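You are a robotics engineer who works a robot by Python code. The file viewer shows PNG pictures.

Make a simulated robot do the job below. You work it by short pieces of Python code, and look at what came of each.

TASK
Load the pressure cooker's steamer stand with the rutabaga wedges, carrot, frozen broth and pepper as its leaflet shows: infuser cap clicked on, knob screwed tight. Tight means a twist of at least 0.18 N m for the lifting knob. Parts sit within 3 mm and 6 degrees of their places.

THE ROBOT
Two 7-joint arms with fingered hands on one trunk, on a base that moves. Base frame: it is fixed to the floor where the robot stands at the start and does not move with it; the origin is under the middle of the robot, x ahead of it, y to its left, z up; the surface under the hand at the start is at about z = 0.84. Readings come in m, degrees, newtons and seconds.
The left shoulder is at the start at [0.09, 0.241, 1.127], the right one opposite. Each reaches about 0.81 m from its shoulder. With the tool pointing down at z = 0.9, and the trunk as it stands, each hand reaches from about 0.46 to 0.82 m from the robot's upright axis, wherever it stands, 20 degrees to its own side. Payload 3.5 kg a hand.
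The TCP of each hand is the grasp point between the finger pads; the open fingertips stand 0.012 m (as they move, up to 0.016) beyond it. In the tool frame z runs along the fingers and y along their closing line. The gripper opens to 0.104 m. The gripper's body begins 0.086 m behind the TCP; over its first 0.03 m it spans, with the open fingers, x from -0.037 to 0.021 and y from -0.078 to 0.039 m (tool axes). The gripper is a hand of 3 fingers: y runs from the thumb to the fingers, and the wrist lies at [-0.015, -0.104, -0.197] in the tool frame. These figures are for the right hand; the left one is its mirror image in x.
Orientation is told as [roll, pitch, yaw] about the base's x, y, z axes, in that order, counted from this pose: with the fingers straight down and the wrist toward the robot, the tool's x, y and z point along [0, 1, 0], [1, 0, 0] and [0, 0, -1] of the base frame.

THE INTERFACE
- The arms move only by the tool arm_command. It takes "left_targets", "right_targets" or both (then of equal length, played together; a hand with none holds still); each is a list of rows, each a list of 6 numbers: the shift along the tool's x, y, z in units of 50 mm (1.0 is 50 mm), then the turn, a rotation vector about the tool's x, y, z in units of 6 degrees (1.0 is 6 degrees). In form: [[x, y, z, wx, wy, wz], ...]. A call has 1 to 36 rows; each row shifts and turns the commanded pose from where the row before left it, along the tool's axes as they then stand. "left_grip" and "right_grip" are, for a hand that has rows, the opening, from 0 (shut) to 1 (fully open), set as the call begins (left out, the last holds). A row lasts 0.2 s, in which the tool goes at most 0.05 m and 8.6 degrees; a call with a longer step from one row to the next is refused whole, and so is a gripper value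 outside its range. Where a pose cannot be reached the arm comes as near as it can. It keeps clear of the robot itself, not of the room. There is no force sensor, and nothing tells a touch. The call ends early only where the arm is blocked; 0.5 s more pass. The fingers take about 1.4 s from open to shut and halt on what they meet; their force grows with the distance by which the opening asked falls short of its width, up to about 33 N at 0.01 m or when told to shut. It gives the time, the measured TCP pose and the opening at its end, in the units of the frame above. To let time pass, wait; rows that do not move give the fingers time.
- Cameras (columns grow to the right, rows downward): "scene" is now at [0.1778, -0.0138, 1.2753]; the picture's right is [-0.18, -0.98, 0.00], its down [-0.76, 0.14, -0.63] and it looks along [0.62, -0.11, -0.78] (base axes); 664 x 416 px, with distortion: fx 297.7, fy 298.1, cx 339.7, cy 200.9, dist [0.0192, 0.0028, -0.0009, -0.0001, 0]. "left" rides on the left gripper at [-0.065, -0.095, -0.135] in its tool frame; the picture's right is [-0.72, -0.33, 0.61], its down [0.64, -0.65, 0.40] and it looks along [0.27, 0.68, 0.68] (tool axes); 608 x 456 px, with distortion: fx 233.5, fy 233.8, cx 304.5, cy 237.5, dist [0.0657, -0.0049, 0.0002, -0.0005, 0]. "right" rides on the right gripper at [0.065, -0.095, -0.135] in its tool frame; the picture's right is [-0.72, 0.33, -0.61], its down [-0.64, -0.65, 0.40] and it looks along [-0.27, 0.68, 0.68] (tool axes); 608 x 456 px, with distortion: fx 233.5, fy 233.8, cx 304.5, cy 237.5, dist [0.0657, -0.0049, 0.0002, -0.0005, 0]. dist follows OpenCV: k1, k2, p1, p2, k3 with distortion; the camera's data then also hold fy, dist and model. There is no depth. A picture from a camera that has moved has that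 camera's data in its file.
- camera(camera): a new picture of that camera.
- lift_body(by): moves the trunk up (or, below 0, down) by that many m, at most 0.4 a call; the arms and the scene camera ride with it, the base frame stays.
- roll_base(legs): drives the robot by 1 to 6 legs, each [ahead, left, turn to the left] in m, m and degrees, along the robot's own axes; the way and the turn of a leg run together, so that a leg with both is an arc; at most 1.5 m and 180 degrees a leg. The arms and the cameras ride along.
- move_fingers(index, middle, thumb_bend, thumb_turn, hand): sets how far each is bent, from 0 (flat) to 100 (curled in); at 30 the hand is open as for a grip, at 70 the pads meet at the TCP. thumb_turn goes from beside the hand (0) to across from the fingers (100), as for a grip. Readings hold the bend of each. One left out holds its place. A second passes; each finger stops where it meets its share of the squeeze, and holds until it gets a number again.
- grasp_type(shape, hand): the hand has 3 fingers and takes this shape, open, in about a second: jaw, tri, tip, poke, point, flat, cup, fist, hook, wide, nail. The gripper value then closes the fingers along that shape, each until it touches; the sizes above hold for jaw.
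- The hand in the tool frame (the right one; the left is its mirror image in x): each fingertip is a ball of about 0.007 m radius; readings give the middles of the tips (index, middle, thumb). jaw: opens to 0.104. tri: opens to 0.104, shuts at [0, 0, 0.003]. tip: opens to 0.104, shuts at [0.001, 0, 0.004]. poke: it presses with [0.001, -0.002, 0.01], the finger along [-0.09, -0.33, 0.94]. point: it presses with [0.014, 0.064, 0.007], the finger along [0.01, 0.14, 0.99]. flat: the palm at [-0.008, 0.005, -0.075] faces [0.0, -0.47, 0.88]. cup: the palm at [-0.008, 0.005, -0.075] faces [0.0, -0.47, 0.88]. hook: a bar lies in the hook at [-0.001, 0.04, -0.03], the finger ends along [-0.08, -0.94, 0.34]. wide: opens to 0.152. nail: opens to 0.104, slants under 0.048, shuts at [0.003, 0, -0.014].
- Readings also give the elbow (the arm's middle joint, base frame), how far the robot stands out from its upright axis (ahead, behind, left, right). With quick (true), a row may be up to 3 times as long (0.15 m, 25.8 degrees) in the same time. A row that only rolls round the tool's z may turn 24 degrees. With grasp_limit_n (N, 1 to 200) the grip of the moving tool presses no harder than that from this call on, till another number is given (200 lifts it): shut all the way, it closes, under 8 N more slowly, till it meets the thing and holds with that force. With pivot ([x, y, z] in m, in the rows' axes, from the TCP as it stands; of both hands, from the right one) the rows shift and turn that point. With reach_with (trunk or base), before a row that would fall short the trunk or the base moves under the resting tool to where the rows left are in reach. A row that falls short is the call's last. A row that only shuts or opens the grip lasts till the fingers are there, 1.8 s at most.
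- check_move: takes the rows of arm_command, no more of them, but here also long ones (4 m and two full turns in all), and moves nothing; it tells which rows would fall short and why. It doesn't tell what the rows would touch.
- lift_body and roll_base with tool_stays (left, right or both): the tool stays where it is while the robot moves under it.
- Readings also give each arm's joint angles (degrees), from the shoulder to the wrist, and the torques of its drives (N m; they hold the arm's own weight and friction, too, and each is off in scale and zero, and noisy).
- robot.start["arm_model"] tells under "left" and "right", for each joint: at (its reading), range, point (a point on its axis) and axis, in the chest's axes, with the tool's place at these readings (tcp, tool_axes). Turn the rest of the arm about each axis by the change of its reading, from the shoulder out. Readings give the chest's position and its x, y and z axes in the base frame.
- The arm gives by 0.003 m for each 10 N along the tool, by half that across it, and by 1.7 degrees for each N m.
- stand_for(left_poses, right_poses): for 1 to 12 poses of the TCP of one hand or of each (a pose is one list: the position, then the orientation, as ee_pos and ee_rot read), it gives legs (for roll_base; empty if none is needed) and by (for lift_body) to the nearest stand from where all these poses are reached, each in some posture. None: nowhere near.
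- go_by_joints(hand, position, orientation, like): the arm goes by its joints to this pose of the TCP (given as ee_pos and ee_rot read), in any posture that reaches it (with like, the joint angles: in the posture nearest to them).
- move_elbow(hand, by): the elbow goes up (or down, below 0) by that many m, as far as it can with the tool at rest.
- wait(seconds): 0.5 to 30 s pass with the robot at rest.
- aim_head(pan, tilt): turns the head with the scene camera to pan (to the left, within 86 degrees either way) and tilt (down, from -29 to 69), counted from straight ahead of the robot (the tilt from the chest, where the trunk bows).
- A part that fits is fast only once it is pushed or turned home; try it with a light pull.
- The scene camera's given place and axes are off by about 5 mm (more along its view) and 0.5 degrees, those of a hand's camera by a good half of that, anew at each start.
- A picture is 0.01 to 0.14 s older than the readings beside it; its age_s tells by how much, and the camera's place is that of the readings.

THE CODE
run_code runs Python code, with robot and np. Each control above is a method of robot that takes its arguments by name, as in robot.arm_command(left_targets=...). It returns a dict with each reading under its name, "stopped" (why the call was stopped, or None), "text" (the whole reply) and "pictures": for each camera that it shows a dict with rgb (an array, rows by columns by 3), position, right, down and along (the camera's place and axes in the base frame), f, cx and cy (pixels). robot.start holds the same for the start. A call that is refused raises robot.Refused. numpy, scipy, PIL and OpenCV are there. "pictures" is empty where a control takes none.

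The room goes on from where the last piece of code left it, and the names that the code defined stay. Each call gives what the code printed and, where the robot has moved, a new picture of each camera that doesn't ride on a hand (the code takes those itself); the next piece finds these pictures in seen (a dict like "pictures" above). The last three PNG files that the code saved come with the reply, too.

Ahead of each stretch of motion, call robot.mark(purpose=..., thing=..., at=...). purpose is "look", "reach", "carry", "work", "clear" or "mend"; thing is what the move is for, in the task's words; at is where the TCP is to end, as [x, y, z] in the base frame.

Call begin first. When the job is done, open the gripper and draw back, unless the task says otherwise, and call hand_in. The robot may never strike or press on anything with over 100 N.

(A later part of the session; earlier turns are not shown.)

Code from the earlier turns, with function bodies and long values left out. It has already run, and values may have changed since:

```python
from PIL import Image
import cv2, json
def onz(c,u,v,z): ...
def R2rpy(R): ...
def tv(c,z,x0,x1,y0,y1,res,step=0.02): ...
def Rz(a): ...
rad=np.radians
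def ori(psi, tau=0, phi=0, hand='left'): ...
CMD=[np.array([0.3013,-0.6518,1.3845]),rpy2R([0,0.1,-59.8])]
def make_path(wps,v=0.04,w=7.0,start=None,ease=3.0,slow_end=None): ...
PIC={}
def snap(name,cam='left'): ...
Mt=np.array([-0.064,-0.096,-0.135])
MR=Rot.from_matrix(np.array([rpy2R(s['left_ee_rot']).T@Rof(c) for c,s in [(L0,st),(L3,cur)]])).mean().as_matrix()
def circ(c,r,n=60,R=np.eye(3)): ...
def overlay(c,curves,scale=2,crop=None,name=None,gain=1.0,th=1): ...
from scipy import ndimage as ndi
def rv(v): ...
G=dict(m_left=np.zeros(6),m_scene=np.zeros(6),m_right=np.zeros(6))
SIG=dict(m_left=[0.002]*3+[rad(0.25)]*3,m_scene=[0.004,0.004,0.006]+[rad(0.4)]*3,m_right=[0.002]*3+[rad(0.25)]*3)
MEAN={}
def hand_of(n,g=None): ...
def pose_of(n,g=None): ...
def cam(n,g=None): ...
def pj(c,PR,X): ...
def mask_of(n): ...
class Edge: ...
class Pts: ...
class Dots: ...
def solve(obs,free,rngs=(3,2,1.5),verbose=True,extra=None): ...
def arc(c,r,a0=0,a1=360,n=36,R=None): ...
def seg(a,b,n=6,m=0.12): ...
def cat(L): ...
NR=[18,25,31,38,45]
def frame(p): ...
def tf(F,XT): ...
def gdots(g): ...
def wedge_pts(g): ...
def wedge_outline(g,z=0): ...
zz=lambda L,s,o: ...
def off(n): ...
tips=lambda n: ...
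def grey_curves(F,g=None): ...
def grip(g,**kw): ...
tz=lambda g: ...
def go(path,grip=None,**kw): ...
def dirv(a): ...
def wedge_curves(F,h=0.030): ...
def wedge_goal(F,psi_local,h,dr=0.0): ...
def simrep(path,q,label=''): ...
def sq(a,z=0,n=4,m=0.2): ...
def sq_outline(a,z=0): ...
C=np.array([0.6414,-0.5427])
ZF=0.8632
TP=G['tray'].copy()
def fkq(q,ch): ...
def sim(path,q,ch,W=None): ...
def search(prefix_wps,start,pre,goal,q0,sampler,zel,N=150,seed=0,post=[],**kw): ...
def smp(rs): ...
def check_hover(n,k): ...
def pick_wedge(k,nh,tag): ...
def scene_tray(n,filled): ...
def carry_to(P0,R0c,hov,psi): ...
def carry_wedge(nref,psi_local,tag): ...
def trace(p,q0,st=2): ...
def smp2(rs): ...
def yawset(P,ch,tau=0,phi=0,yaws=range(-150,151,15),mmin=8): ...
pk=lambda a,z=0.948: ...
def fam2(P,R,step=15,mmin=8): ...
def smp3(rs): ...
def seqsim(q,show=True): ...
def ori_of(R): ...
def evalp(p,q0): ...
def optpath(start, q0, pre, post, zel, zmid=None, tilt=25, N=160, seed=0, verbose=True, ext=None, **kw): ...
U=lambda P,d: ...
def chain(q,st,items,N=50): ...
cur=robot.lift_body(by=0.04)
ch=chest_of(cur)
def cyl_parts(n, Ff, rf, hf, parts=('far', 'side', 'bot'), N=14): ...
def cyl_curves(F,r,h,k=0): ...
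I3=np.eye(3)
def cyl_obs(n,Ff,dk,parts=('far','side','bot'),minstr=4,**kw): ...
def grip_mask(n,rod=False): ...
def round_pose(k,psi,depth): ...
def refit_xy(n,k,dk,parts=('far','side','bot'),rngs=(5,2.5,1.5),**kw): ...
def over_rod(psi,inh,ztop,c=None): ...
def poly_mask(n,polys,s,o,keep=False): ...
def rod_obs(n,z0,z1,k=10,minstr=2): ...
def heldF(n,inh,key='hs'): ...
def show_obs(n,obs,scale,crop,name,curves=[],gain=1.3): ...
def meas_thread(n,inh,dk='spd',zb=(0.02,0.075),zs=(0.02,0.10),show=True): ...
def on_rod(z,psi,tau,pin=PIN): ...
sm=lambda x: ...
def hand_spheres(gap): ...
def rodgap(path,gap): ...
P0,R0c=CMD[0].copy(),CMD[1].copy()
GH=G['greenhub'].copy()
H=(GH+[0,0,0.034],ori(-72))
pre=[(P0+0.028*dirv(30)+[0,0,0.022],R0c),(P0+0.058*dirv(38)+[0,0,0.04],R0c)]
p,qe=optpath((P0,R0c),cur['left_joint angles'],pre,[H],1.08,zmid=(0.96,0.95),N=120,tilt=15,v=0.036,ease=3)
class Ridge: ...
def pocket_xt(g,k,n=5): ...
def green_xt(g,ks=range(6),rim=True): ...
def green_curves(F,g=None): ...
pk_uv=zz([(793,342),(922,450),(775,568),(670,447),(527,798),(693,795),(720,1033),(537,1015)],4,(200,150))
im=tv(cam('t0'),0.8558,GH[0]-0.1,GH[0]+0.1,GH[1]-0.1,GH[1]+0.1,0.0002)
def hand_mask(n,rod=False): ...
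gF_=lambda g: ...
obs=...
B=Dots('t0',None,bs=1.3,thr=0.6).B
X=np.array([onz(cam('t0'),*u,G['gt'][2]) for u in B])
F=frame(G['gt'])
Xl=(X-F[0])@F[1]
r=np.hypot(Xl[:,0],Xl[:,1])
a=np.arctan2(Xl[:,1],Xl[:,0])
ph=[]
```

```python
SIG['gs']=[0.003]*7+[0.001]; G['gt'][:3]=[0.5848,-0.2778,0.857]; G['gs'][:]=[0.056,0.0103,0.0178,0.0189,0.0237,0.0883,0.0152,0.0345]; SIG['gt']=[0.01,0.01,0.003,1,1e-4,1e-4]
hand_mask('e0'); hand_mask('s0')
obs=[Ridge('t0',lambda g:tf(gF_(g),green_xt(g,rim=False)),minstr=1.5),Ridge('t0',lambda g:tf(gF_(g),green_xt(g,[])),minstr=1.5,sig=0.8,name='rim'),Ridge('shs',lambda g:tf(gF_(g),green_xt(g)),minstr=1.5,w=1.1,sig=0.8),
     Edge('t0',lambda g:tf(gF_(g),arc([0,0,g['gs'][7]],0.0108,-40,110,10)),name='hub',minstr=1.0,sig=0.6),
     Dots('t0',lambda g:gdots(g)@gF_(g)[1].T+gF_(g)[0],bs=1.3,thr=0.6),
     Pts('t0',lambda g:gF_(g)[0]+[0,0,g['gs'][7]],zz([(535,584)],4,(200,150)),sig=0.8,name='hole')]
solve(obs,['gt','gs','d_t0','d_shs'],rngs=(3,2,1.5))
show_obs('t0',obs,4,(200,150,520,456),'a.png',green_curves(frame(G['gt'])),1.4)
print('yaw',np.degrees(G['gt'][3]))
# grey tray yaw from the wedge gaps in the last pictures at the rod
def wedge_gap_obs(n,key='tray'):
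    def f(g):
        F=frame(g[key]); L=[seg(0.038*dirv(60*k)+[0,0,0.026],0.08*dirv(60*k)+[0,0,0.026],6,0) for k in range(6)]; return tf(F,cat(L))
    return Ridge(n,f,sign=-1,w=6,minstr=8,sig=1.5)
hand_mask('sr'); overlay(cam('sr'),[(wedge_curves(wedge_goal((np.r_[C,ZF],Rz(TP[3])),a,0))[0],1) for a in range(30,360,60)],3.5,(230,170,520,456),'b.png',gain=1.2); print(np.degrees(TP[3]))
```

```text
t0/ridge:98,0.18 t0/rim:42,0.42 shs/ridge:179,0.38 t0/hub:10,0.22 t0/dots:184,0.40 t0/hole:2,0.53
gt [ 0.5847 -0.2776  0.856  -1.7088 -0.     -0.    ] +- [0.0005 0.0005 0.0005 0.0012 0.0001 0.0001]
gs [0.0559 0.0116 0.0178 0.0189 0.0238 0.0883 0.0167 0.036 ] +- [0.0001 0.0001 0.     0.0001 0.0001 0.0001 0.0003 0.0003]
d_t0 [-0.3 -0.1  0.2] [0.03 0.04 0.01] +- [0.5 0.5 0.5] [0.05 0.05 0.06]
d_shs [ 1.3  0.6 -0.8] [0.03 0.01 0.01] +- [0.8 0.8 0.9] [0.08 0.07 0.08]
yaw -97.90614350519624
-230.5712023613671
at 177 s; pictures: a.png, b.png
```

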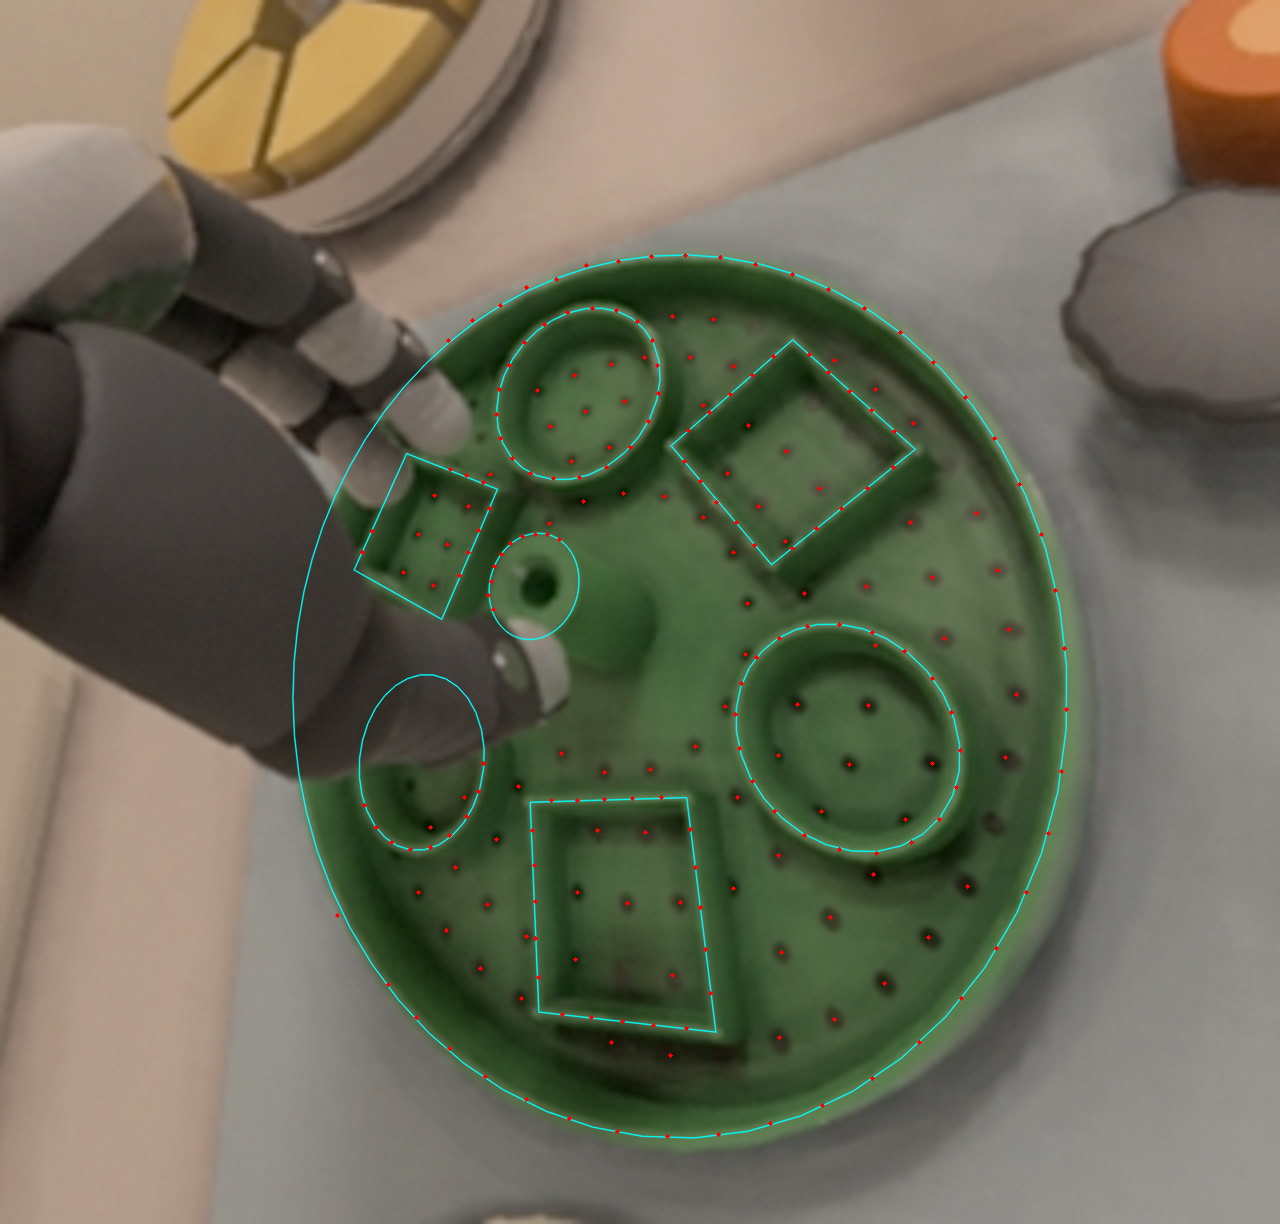

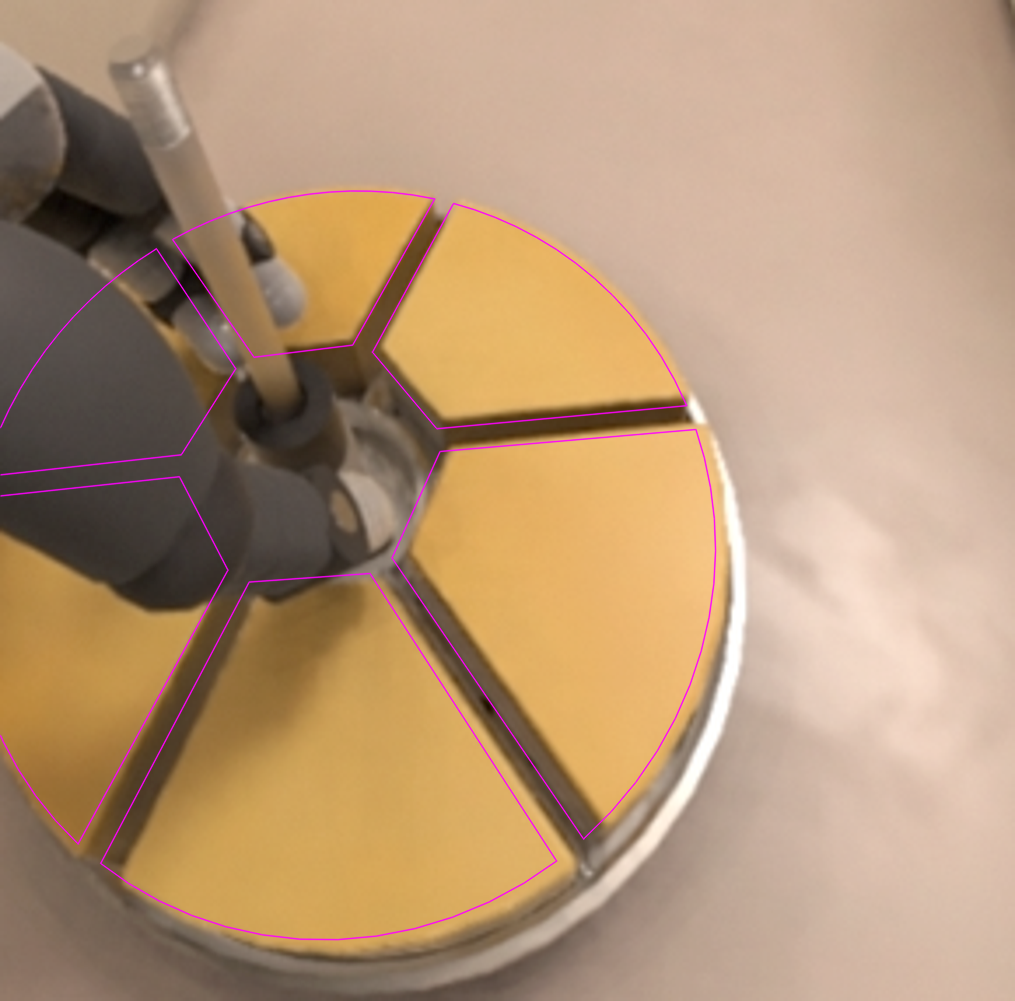

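```python
print(G['wsh'])
G['gy']=np.array([rad(-229.5),0.8932,0,0]); SIG['gy']=[1,0.002,rad(1.5),rad(1.5)]; MEAN['gy']=G['gy'].copy()
for i in range(6): G['wd%d'%i]=np.zeros(3); SIG['wd%d'%i]=[0.004,0.004,rad(3)]
def wdF(g,i):
    Rt=rv([g['gy'][2],g['gy'][3],0])@Rz(g['gy'][0]+rad(30+60*i)); d=g['wd%d'%i]; R=Rt@Rz(d[2]); cen=np.array([0.056,0,0])
    return np.r_[g['rod'][:2],g['gy'][1]]+Rt@(cen+[d[0],d[1],0])-R@cen,R
def wtop(g):
    o=wedge_outline(g); o=o-[0,0,o[0,2]]; L=[]
    for a,b in zip(o[:-1],o[1:]):
        l=np.linalg.norm(b-a)
        if l>1e-4: L.append(seg(a,b,max(1,int(l/0.008)),0.15 if l>0.016 else 0.5))
    return cat(L)
obs=[]
for n in ['sh','sr','h0']:
    hand_mask(n,rod=True)
    for i in range(6): obs.append(Edge(n,lambda g,i=i:tf(wdF(g,i),wtop(g)),name='w%d'%i,chan=[0.6,0.5,-0.6],pol=1,minstr=6,sig=0.5))
SIG['rod']=[0.0003,0.0003,1e-5]; MEAN['rod']=np.r_[C,0.899]
solve(obs,['gy','rod']+['wd%d'%i for i in range(6)]+['d_sh','d_sr','d_h0'],rngs=(4,2.5,1.5),verbose=False)
print('yaw %.1f'%np.degrees(G['gy'][0]),G['gy'][1],np.degrees(G['gy'][2:]))
for i in range(6): print(i,np.round(G['wd%d'%i][:2]*1000,1),round(np.degrees(G['wd%d'%i][2]),1))
o=wedge_outline(G); o=o-[0,0,o[0,2]]
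show_obs('sh',obs,4,(290,220,530,456),'a.png',[o@wdF(G,i)[1].T+wdF(G,i)[0] for i in range(6)],1.1)
```

```text
[0.0129 0.0834 0.8814]
yaw -229.6 0.8914000718879984 [0.0534 0.028 ]
0 [2.  2.4] -0.0
1 [2.7 0.6] -0.3
2 [ 2.9 -0.6] -1.0
3 [ 2.2 -1.6] -0.5
4 [1.6 0.1] -0.2
5 [1.3 1.6] 0.7
at 177 s; pictures: a.png
```

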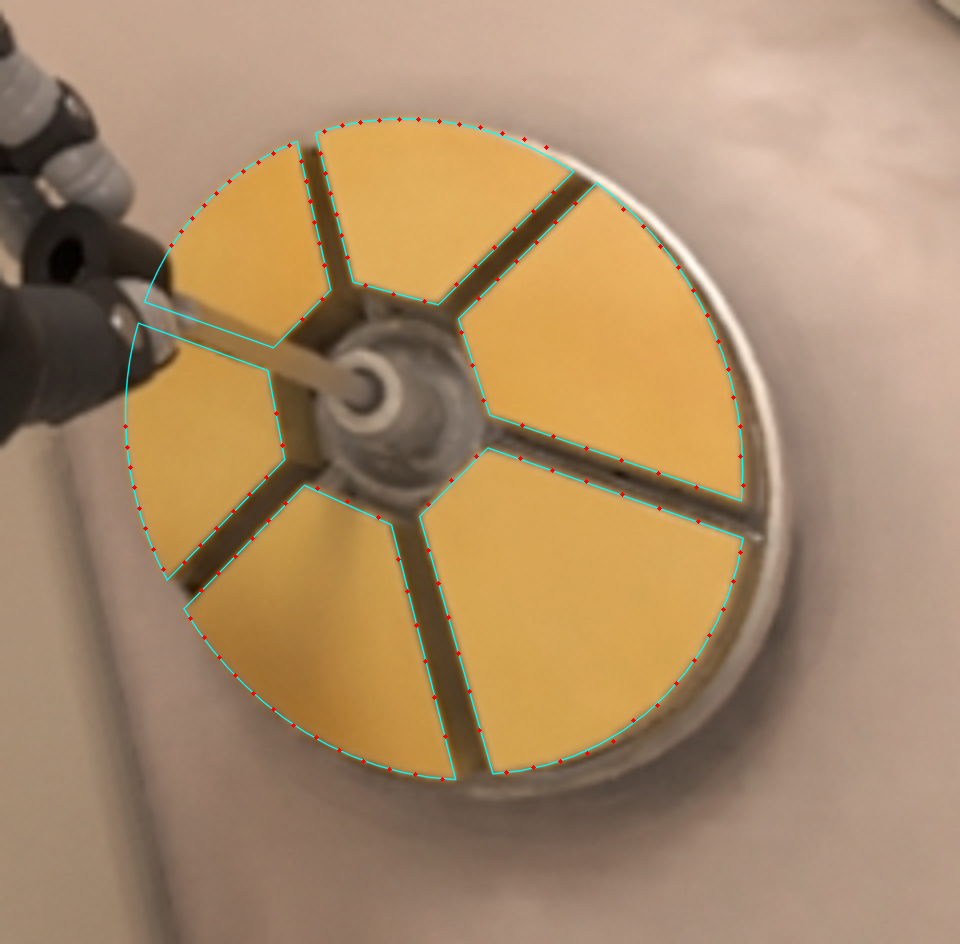

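```python
print(wedge_pts(G), G['wh'])
G['tr2']=np.r_[C,ZF,G['gy'][0],0,0]; SIG['tr2']=[0.002,0.002,0.001,1,rad(1.5),rad(1.5)]; MEAN['tr2']=G['tr2'].copy()
G['wtz']=np.array([0.0295]); SIG['wtz']=[0.0007]; MEAN['wtz']=G['wtz'].copy()
def wdF(g,i):
    P,R0_=frame(g['tr2']); Rt=R0_@Rz(rad(30+60*i)); d=g['wd%d'%i]; R=Rt@Rz(d[2]); cen=np.array([0.056,0,0])
    return P+Rt@(cen+[d[0],d[1],g['wtz'][0]])-R@cen,R
overlay(cam('sj'),grey_curves(frame(G['tr2'])),9,(340,270,440,380),'a.png',gain=1.3)
overlay(cam('sj'),[],8,(410,250,530,440),'b.png',gain=1.3)
im=tv(cam('sj'),0.8925,C[0]-0.1,C[0]+0.1,C[1]-0.1,C[1]+0.1,0.0002); (im if hasattr(im,'save') else Image.fromarray(im)).save('c.png')
```

```text
(array([0.028 , 0.0129]), array([0.0736, 0.0393]), np.float64(28.08375927252353)) [0.0297]
at 177 s; pictures: a.png, b.png, c.png
```

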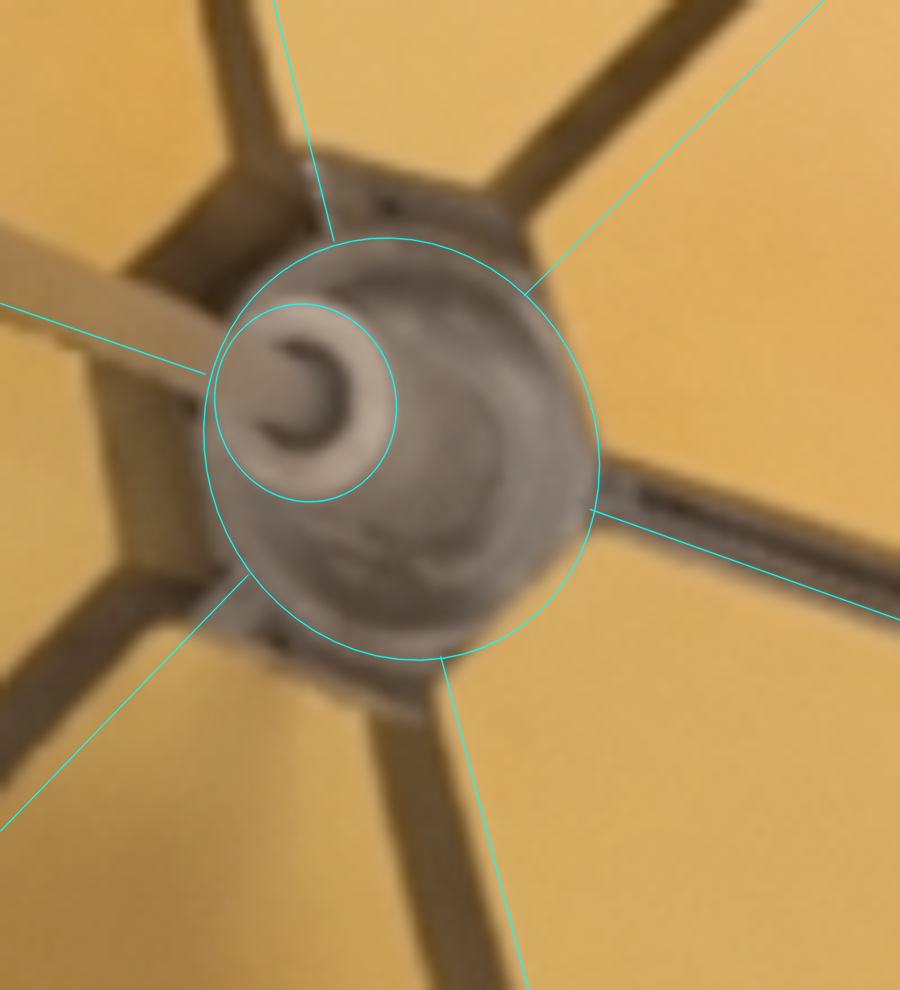

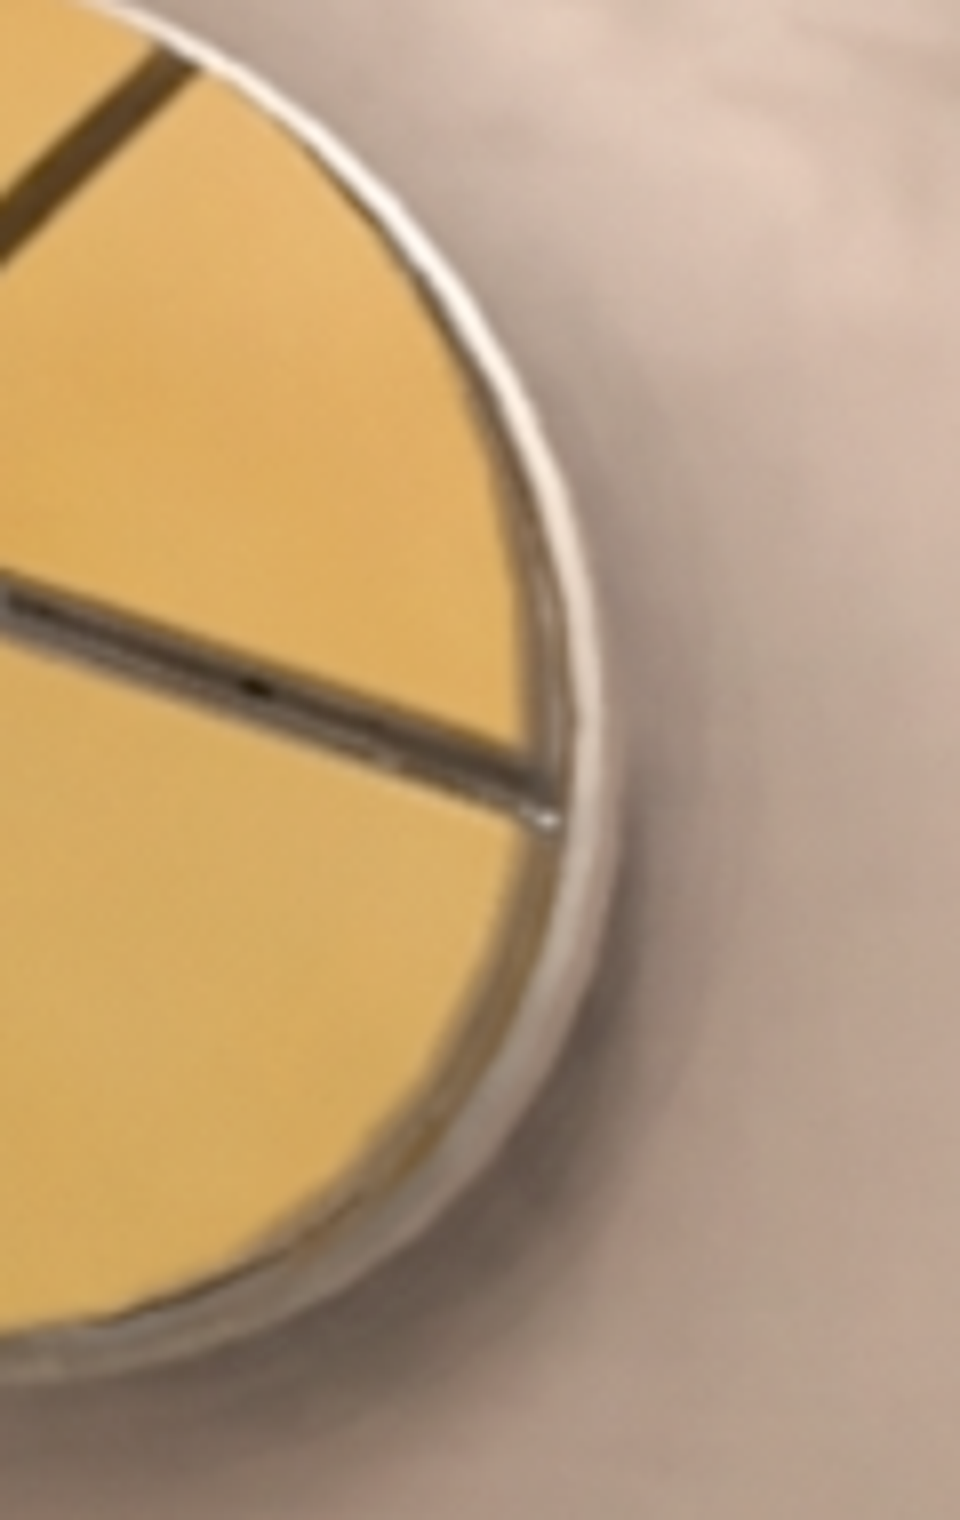

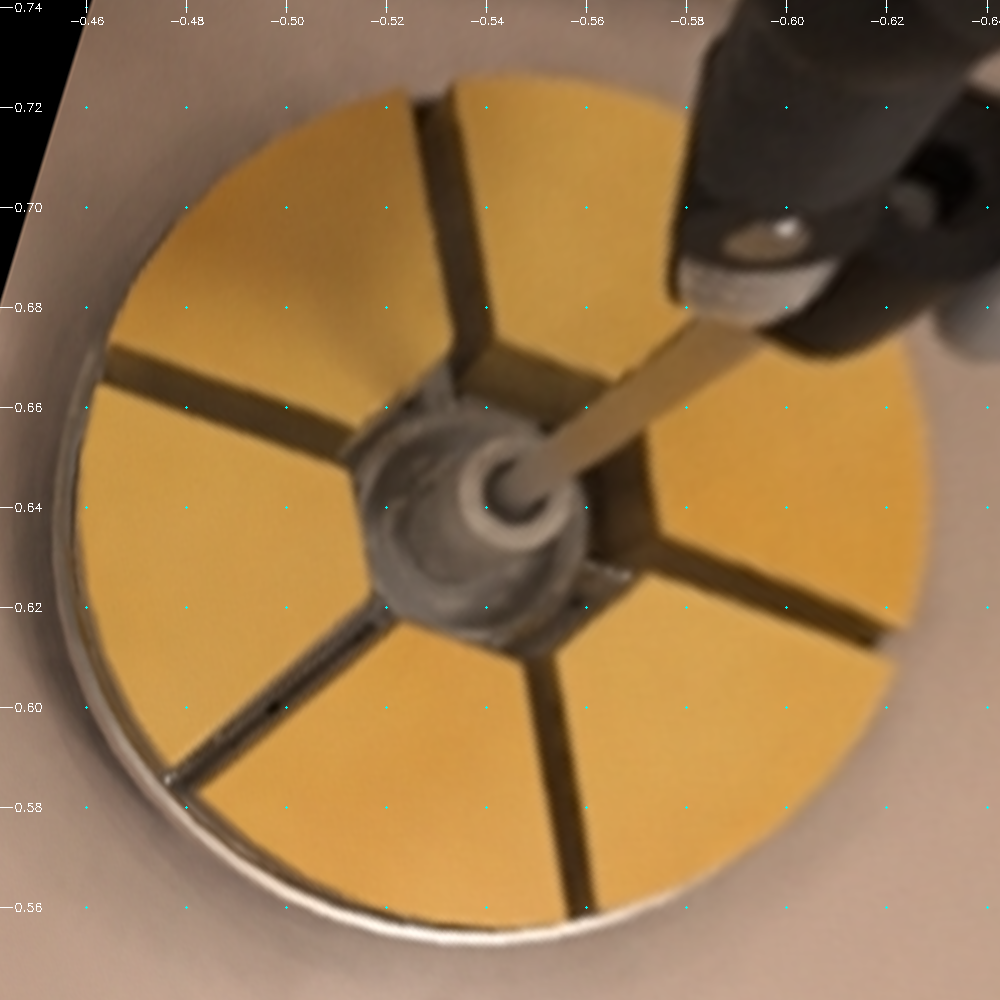

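```python
S=hand_spheres(0.014); Ph,Rh=hand_of('sj'); cs=cam('sjs'); cv=[]
for s_ in S[:-1]:
    X=Ph+Rh@s_[:3]; d=X-cs['position']; d/=np.linalg.norm(d); u=np.cross(d,[0,0,1]); u/=np.linalg.norm(u); cv.append(circ(X,s_[3],20,np.c_[u,np.cross(d,u),d]))
overlay(cs,cv+[(np.array([Ph+Rh@[0.0025,0,0],Ph+Rh@[0.0025,0,-0.052]]),4)],9,(530,90,640,210),'c.png',gain=1.3)
def fit_green(n,init,tilt=1e-4,sigp=0.003,rngs=(4,2.5,1.5),ks=range(6),mask=True,verbose=True,extra_obs=[],free=[]):
    if mask: hand_mask(n,rod=(mask=='rod'))
    G['gt']=np.array(init,float); MEAN['gt']=G['gt'].copy(); SIG['gt']=[sigp,sigp,0.002,1,tilt,tilt]
    obs=[Ridge(n,lambda g:tf(gF_(g),green_xt(g,ks,rim=False)),minstr=1.5),Ridge(n,lambda g:tf(gF_(g),green_xt(g,[])),minstr=1.5,sig=0.9,name='rim'),Dots(n,lambda g:gdots(g)@gF_(g)[1].T+gF_(g)[0],bs=1.3,thr=0.6,sig=0.5)]+extra_obs
    solve(obs,['gt']+free,rngs=rngs,verbose=verbose); P,R=gF_(G)
    print('green centre',P,'yaw %.1f'%np.degrees(G['gt'][3]),'tilt',np.degrees(G['gt'][4:]).round(2)); return (P,R),obs
G['greenhub']=G['gt'][:3]+[0,0,G['gs'][7]]
Pp,Rp=round_pose('greenhub',-72,0.003); dP,dR=off('t0')
go(make_path([(Pp+0.4*dP,Rp)],v=0.018)); snap('tp')
F,obs=fit_green('tp',G['gt']); G['greenhub']=G['gt'][:3]+[0,0,G['gs'][7]]; e=round_pose('greenhub',-72,0.003)[0]-hand_of('tp')[0]; print('grasp offset',np.round(e*1000,1))
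show_obs('tp',obs,4,(200,150,520,456),'a.png',green_curves(F)+tips('tp'),1.4)
assert len(obs[0].res(G,pose_of('tp')))>50 and np.linalg.norm(e)<0.0025
grip(0,grasp_limit_n=18); snap('tg'); print(cur['left_fingertips'])
F,obs=fit_green('tg',G['gt'],tilt=0.03); Ph,Rh=hand_of('tg'); ING=(Rh.T@(F[0]-Ph),Rh.T@F[1]); print('in hand',ING[0],ING[1][:,2])
show_obs('tg',obs,4,(200,150,520,456),'b.png',green_curves(F)+tips('tg'),1.4)
```

```text
t 178.7 stopped None pos [ 0.5808 -0.2769  0.8883] dP(mm) [-2.2  0.3 -0.6] dR [ 0.03  0.22 -0.1 ] gap 0.0345 bend [55.0, 55.0, 56.0, 100.0]
   q [0.9, 56.3, -3.9, 100.7, 75.1, -57.4, -33.6] elbow [0.3485, 0.0072, 1.1047] chest z 1.279 tq [5.73, 8.29, 6.05, 2.2, 0.31, 0.46, 0.04]
tp/ridge:80,0.27 tp/rim:42,0.61 tp/dots:144,0.45
gt [ 0.5832 -0.2783  0.8562 -1.7101 -0.     -0.    ] +- [0.     0.     0.0001 0.0006 0.0001 0.0001]
green centre [ 0.5832 -0.2783  0.8562] yaw -98.0 tilt [-0. -0.]
grasp offset [ 0.5 -0.3 -0.3]
t 180.1 stopped None pos [ 0.5807 -0.2767  0.8882] dP(mm) [-2.3  0.5 -0.7] dR [ 0.03  0.22 -0.1 ] gap 0.0102 bend [65.0, 64.0, 66.0, 100.0]
   q [0.8, 56.3, -3.8, 100.7, 75.1, -57.3, -33.7] elbow [0.3485, 0.0072, 1.1047] chest z 1.2789 tq [5.2, 8.45, 6.94, 2.25, 0.45, 0.55, -0.01]
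[[-0.0067, 0.0118, 0.0058], [0.0112, 0.0148, 0.0044], [-0.0002, -0.0141, 0.0032]]
tg/ridge:79,0.25 tg/rim:44,0.60 tg/dots:142,0.43
gt [ 0.5841 -0.2781  0.8562 -1.7027 -0.0043 -0.0034] +- [0.0001 0.     0.0001 0.0008 0.0016 0.0019]
green centre [ 0.5841 -0.2781  0.8562] yaw -97.6 tilt [-0.25 -0.19]
in hand [0.0034 0.0018 0.0332] [-0.0056 -0.0074 -1.    ]
at 180 s; pictures: scene, c.png, a.png, b.png
```

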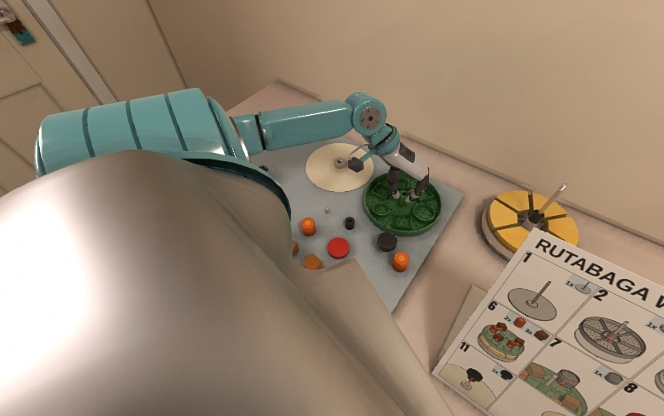

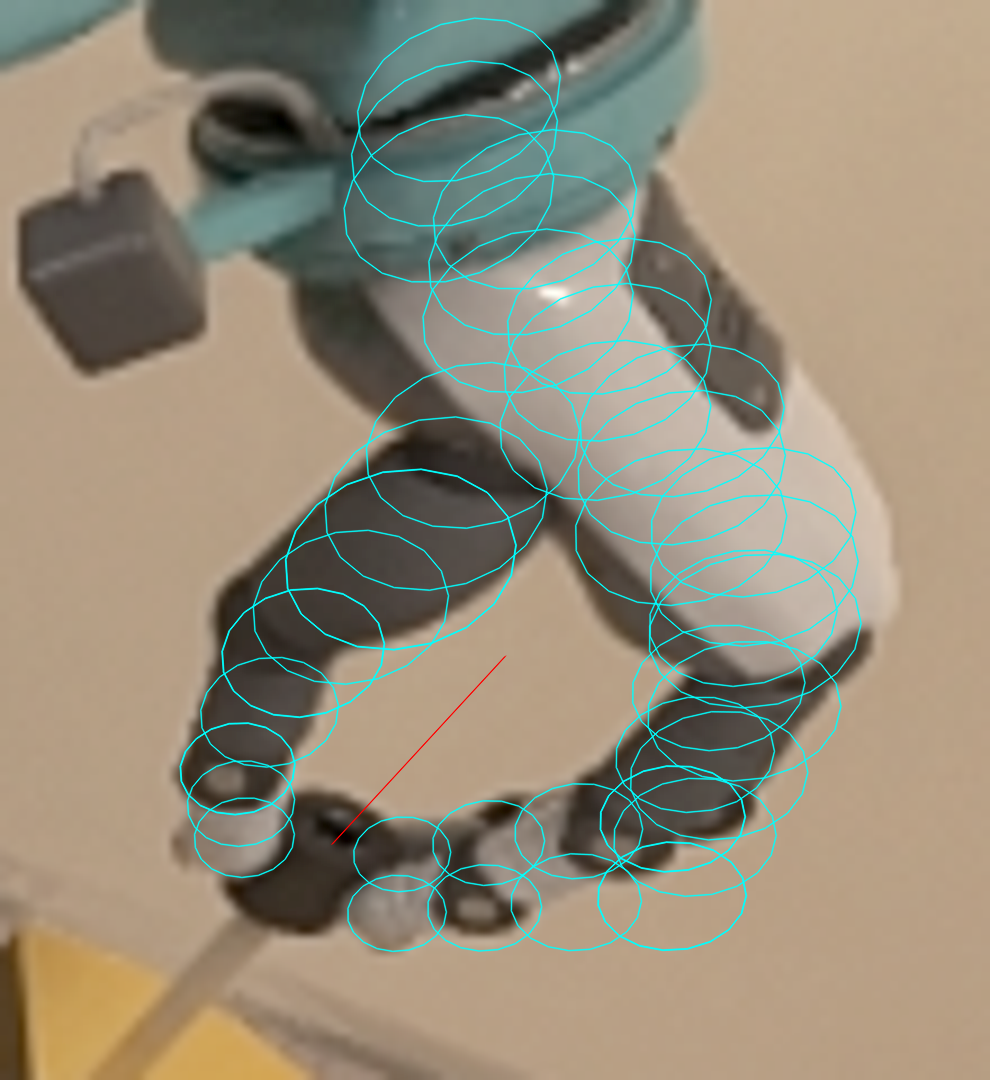

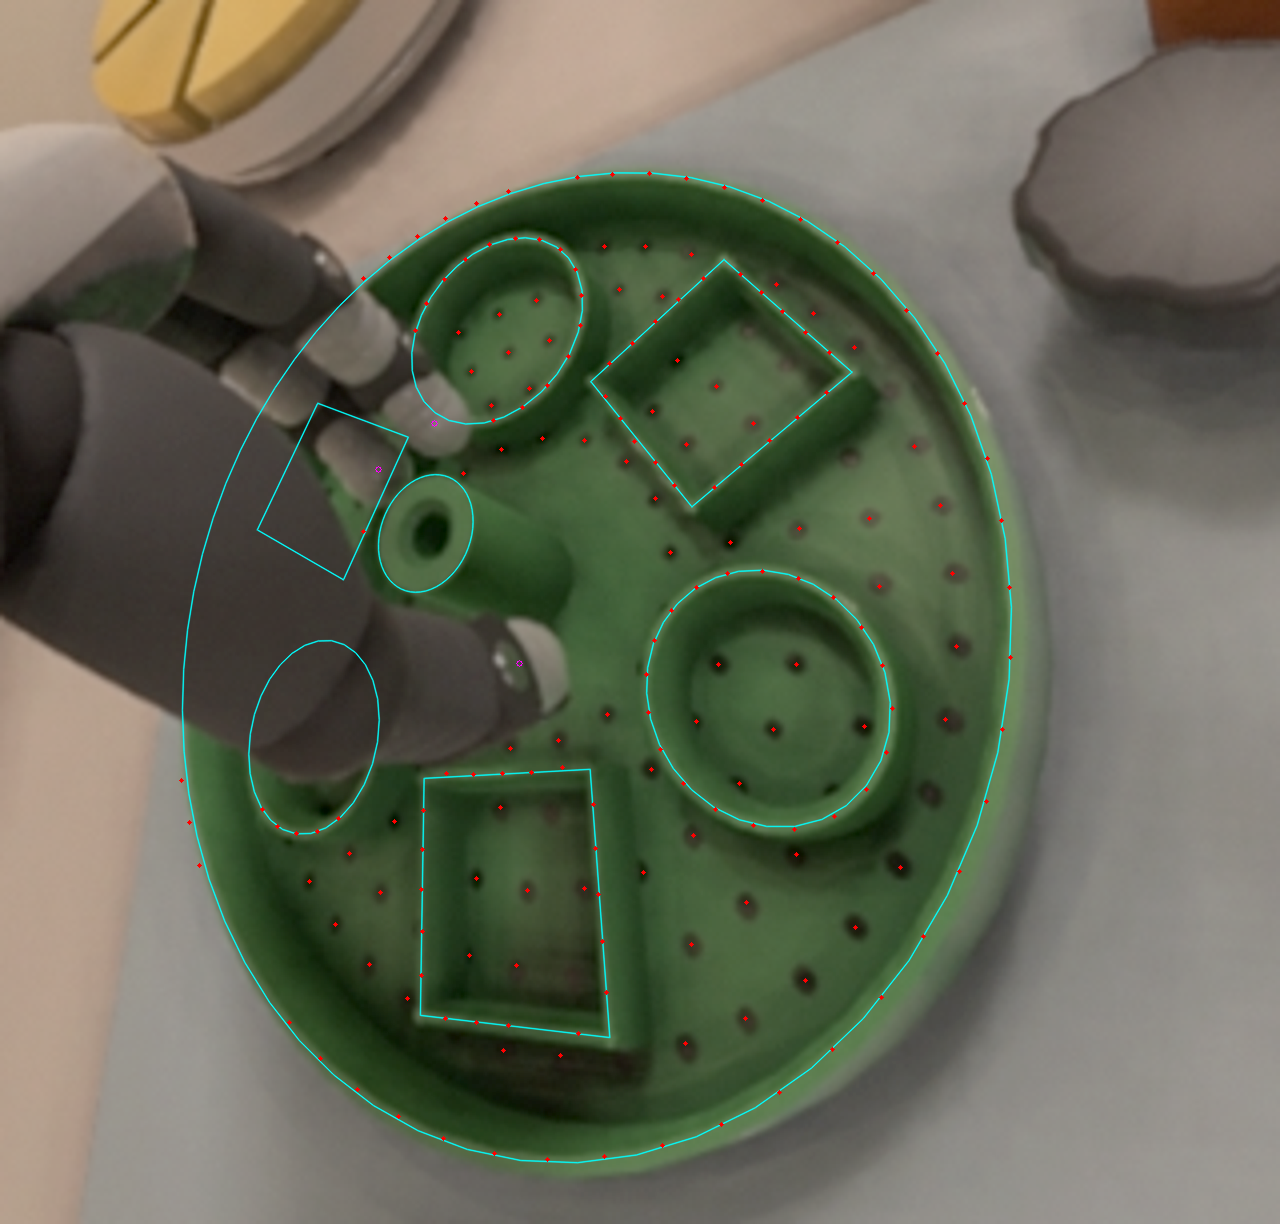

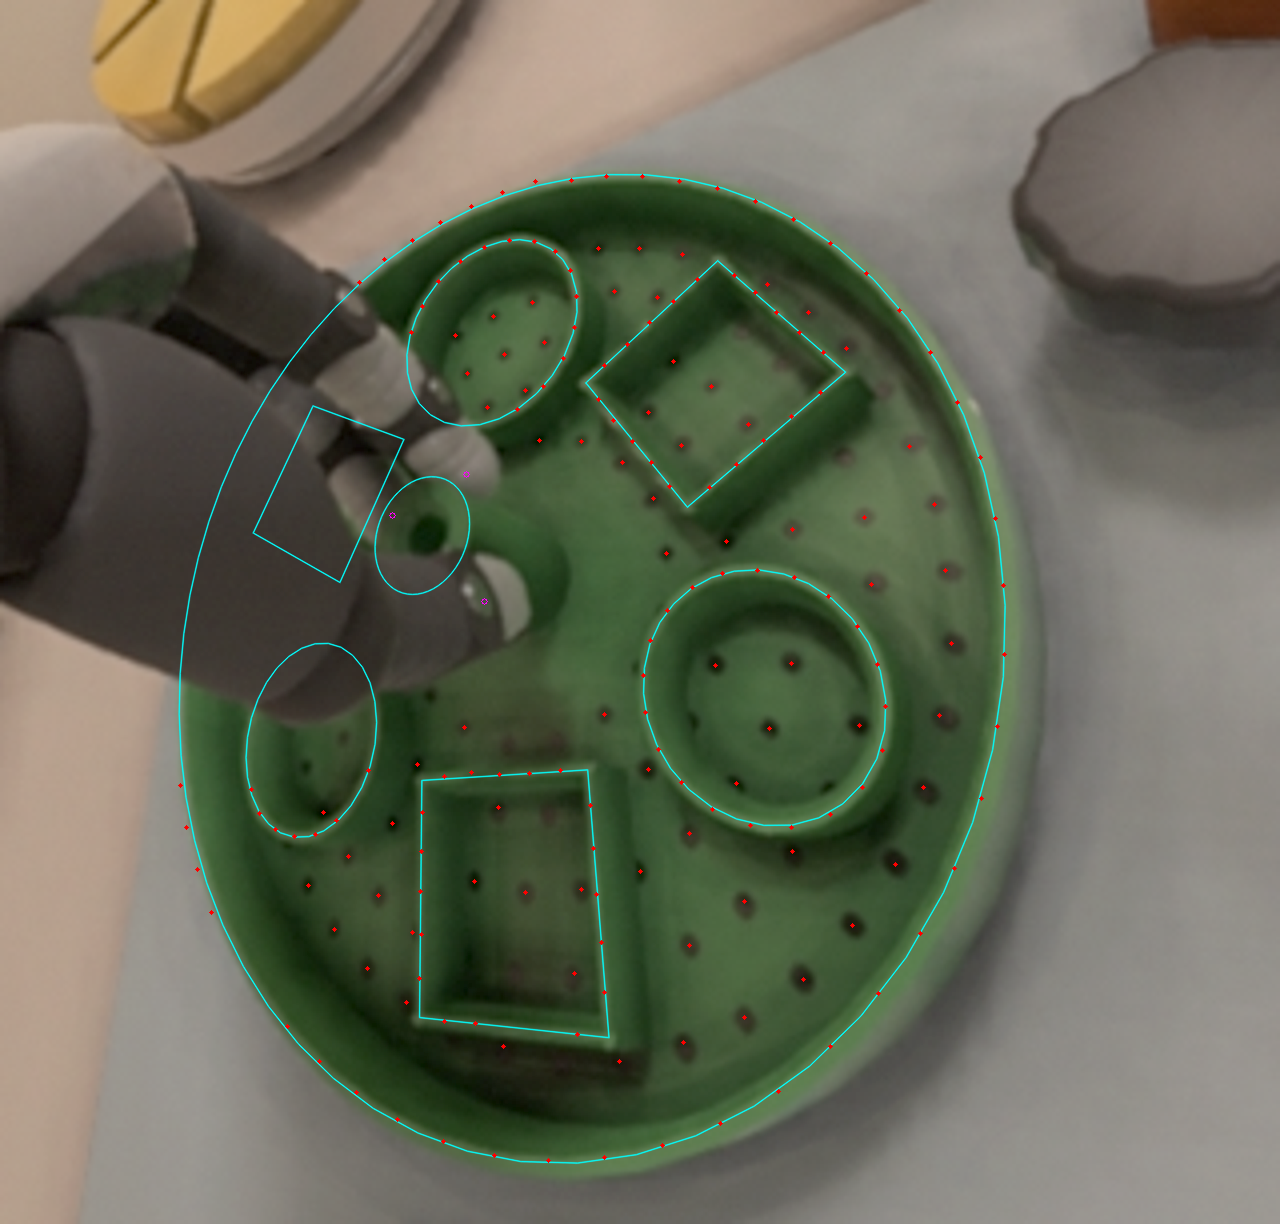

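```python
GYAW=rad(-109.5)
def hand_for_in(P,R,IN): Rh=R@IN[1].T; return P-Rh@IN[0],Rh
ING0=(ING[0].copy(),CMD[1].T@Rz(G['gt'][3]))
Ht=hand_for_in(np.r_[C,1.0085+0.004+0.012],Rz(GYAW),ING0); print(Ht[0],R2rpy(Ht[1])); Ht=(Ht[0]+[0.0008,-0.0003,0],Ht[1])
P0,R0c=CMD[0].copy(),CMD[1].copy()
p=make_path([(P0+[0.001,0,0.04],R0c),([0.595,-0.32,1.015],ori(-75)),([0.618,-0.425,1.066],ori(-80)),Ht],v=0.032,ease=4)
qe=simrep(p,cur['left_joint angles'],'to rod'); print(np.abs(np.diff(sim(p,cur['left_joint angles'],ch),axis=0)).max())
print([(round(float(np.linalg.norm(a[0][:2]-C)),3),round(float(a[0][2]-0.0372-1.0085),3)) for a in p])
assert qe[1]<50
robot.mark(purpose='carry',thing='green tray',at=list(map(float,[*C,0.957])))
go(p); snap('th'); snap('ths','scene'); print(cur['left_fingertips'])
def held_init(n,IN):
    Ph,Rh=hand_of(n); R=Rh@IN[1]; nz=R[:,2]; return np.r_[Ph+Rh@IN[0],np.arctan2(R[1,0],R[0,0]),-nz[1],nz[0]]
F,obs=fit_green('th',held_init('th',ING0),tilt=0.05); Ph,Rh=hand_of('th'); print('in hand',Rh.T@(F[0]-Ph),Rh.T@F[1][:,2],'off',off('th')[0])
show_obs('th',obs,4,(200,150,520,456),'a.png',green_curves(F)+tips('th'),1.4)
overlay(cam('ths'),green_curves(F)+[(np.array([[*C,0.899],[*C,1.0085]]),4)],7,(490,110,660,260),'b.png',gain=1.3)
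```

```text
[ 0.6378 -0.5413  1.0577] [  0.     0.   -83.94]
to rod 16 rows end [ 65.  26. -34.  70.  65. -81. -27.] margin 30 (j6) err 0.000 arm-leaflet 0.206 hand-leaflet 0.160 elbow zmin 1.11 elbow r 0.46 min|j6| 57
9.469507882778089
[(0.272, -0.153), (0.272, -0.141), (0.272, -0.121), (0.268, -0.094), (0.254, -0.065), (0.236, -0.04), (0.213, -0.018), (0.187, -0.001), (0.158, 0.013), (0.128, 0.02), (0.096, 0.02), (0.064, 0.019), (0.037, 0.017), (0.017, 0.015), (0.006, 0.013), (0.003, 0.012)]
t 183.6 stopped None pos [ 0.6369 -0.5427  1.0571] dP(mm) [-1.7 -1.1 -0.6] dR [ 0.08  0.21 -0.26] gap 0.0113 bend [66.0, 64.0, 66.0, 100.0]
   q [64.5, 26.0, -34.2, 70.3, 64.8, -81.4, -27.3] elbow [0.472, -0.2336, 1.1584] chest z 1.2789 tq [14.66, 1.58, 5.36, 3.65, 0.53, 0.56, 0.04]
[[-0.0073, 0.0123, 0.0045], [0.0112, 0.0148, 0.0044], [0.0, -0.0126, 0.0039]]
th/ridge:81,0.20 th/rim:39,0.67 th/dots:138,0.46
gt [ 0.641  -0.5435  1.0245 -1.8948 -0.0028  0.0122] +- [0.0001 0.0001 0.0001 0.0008 0.0017 0.0018]
green centre [ 0.641  -0.5435  1.0245] yaw -108.6 tilt [-0.16  0.7 ]
in hand [0.0032 0.0017 0.0331] [ 0.0086 -0.0024 -1.    ] off [0.0009 0.0005 0.    ]
at 184 s; pictures: scene, a.png, b.png
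```

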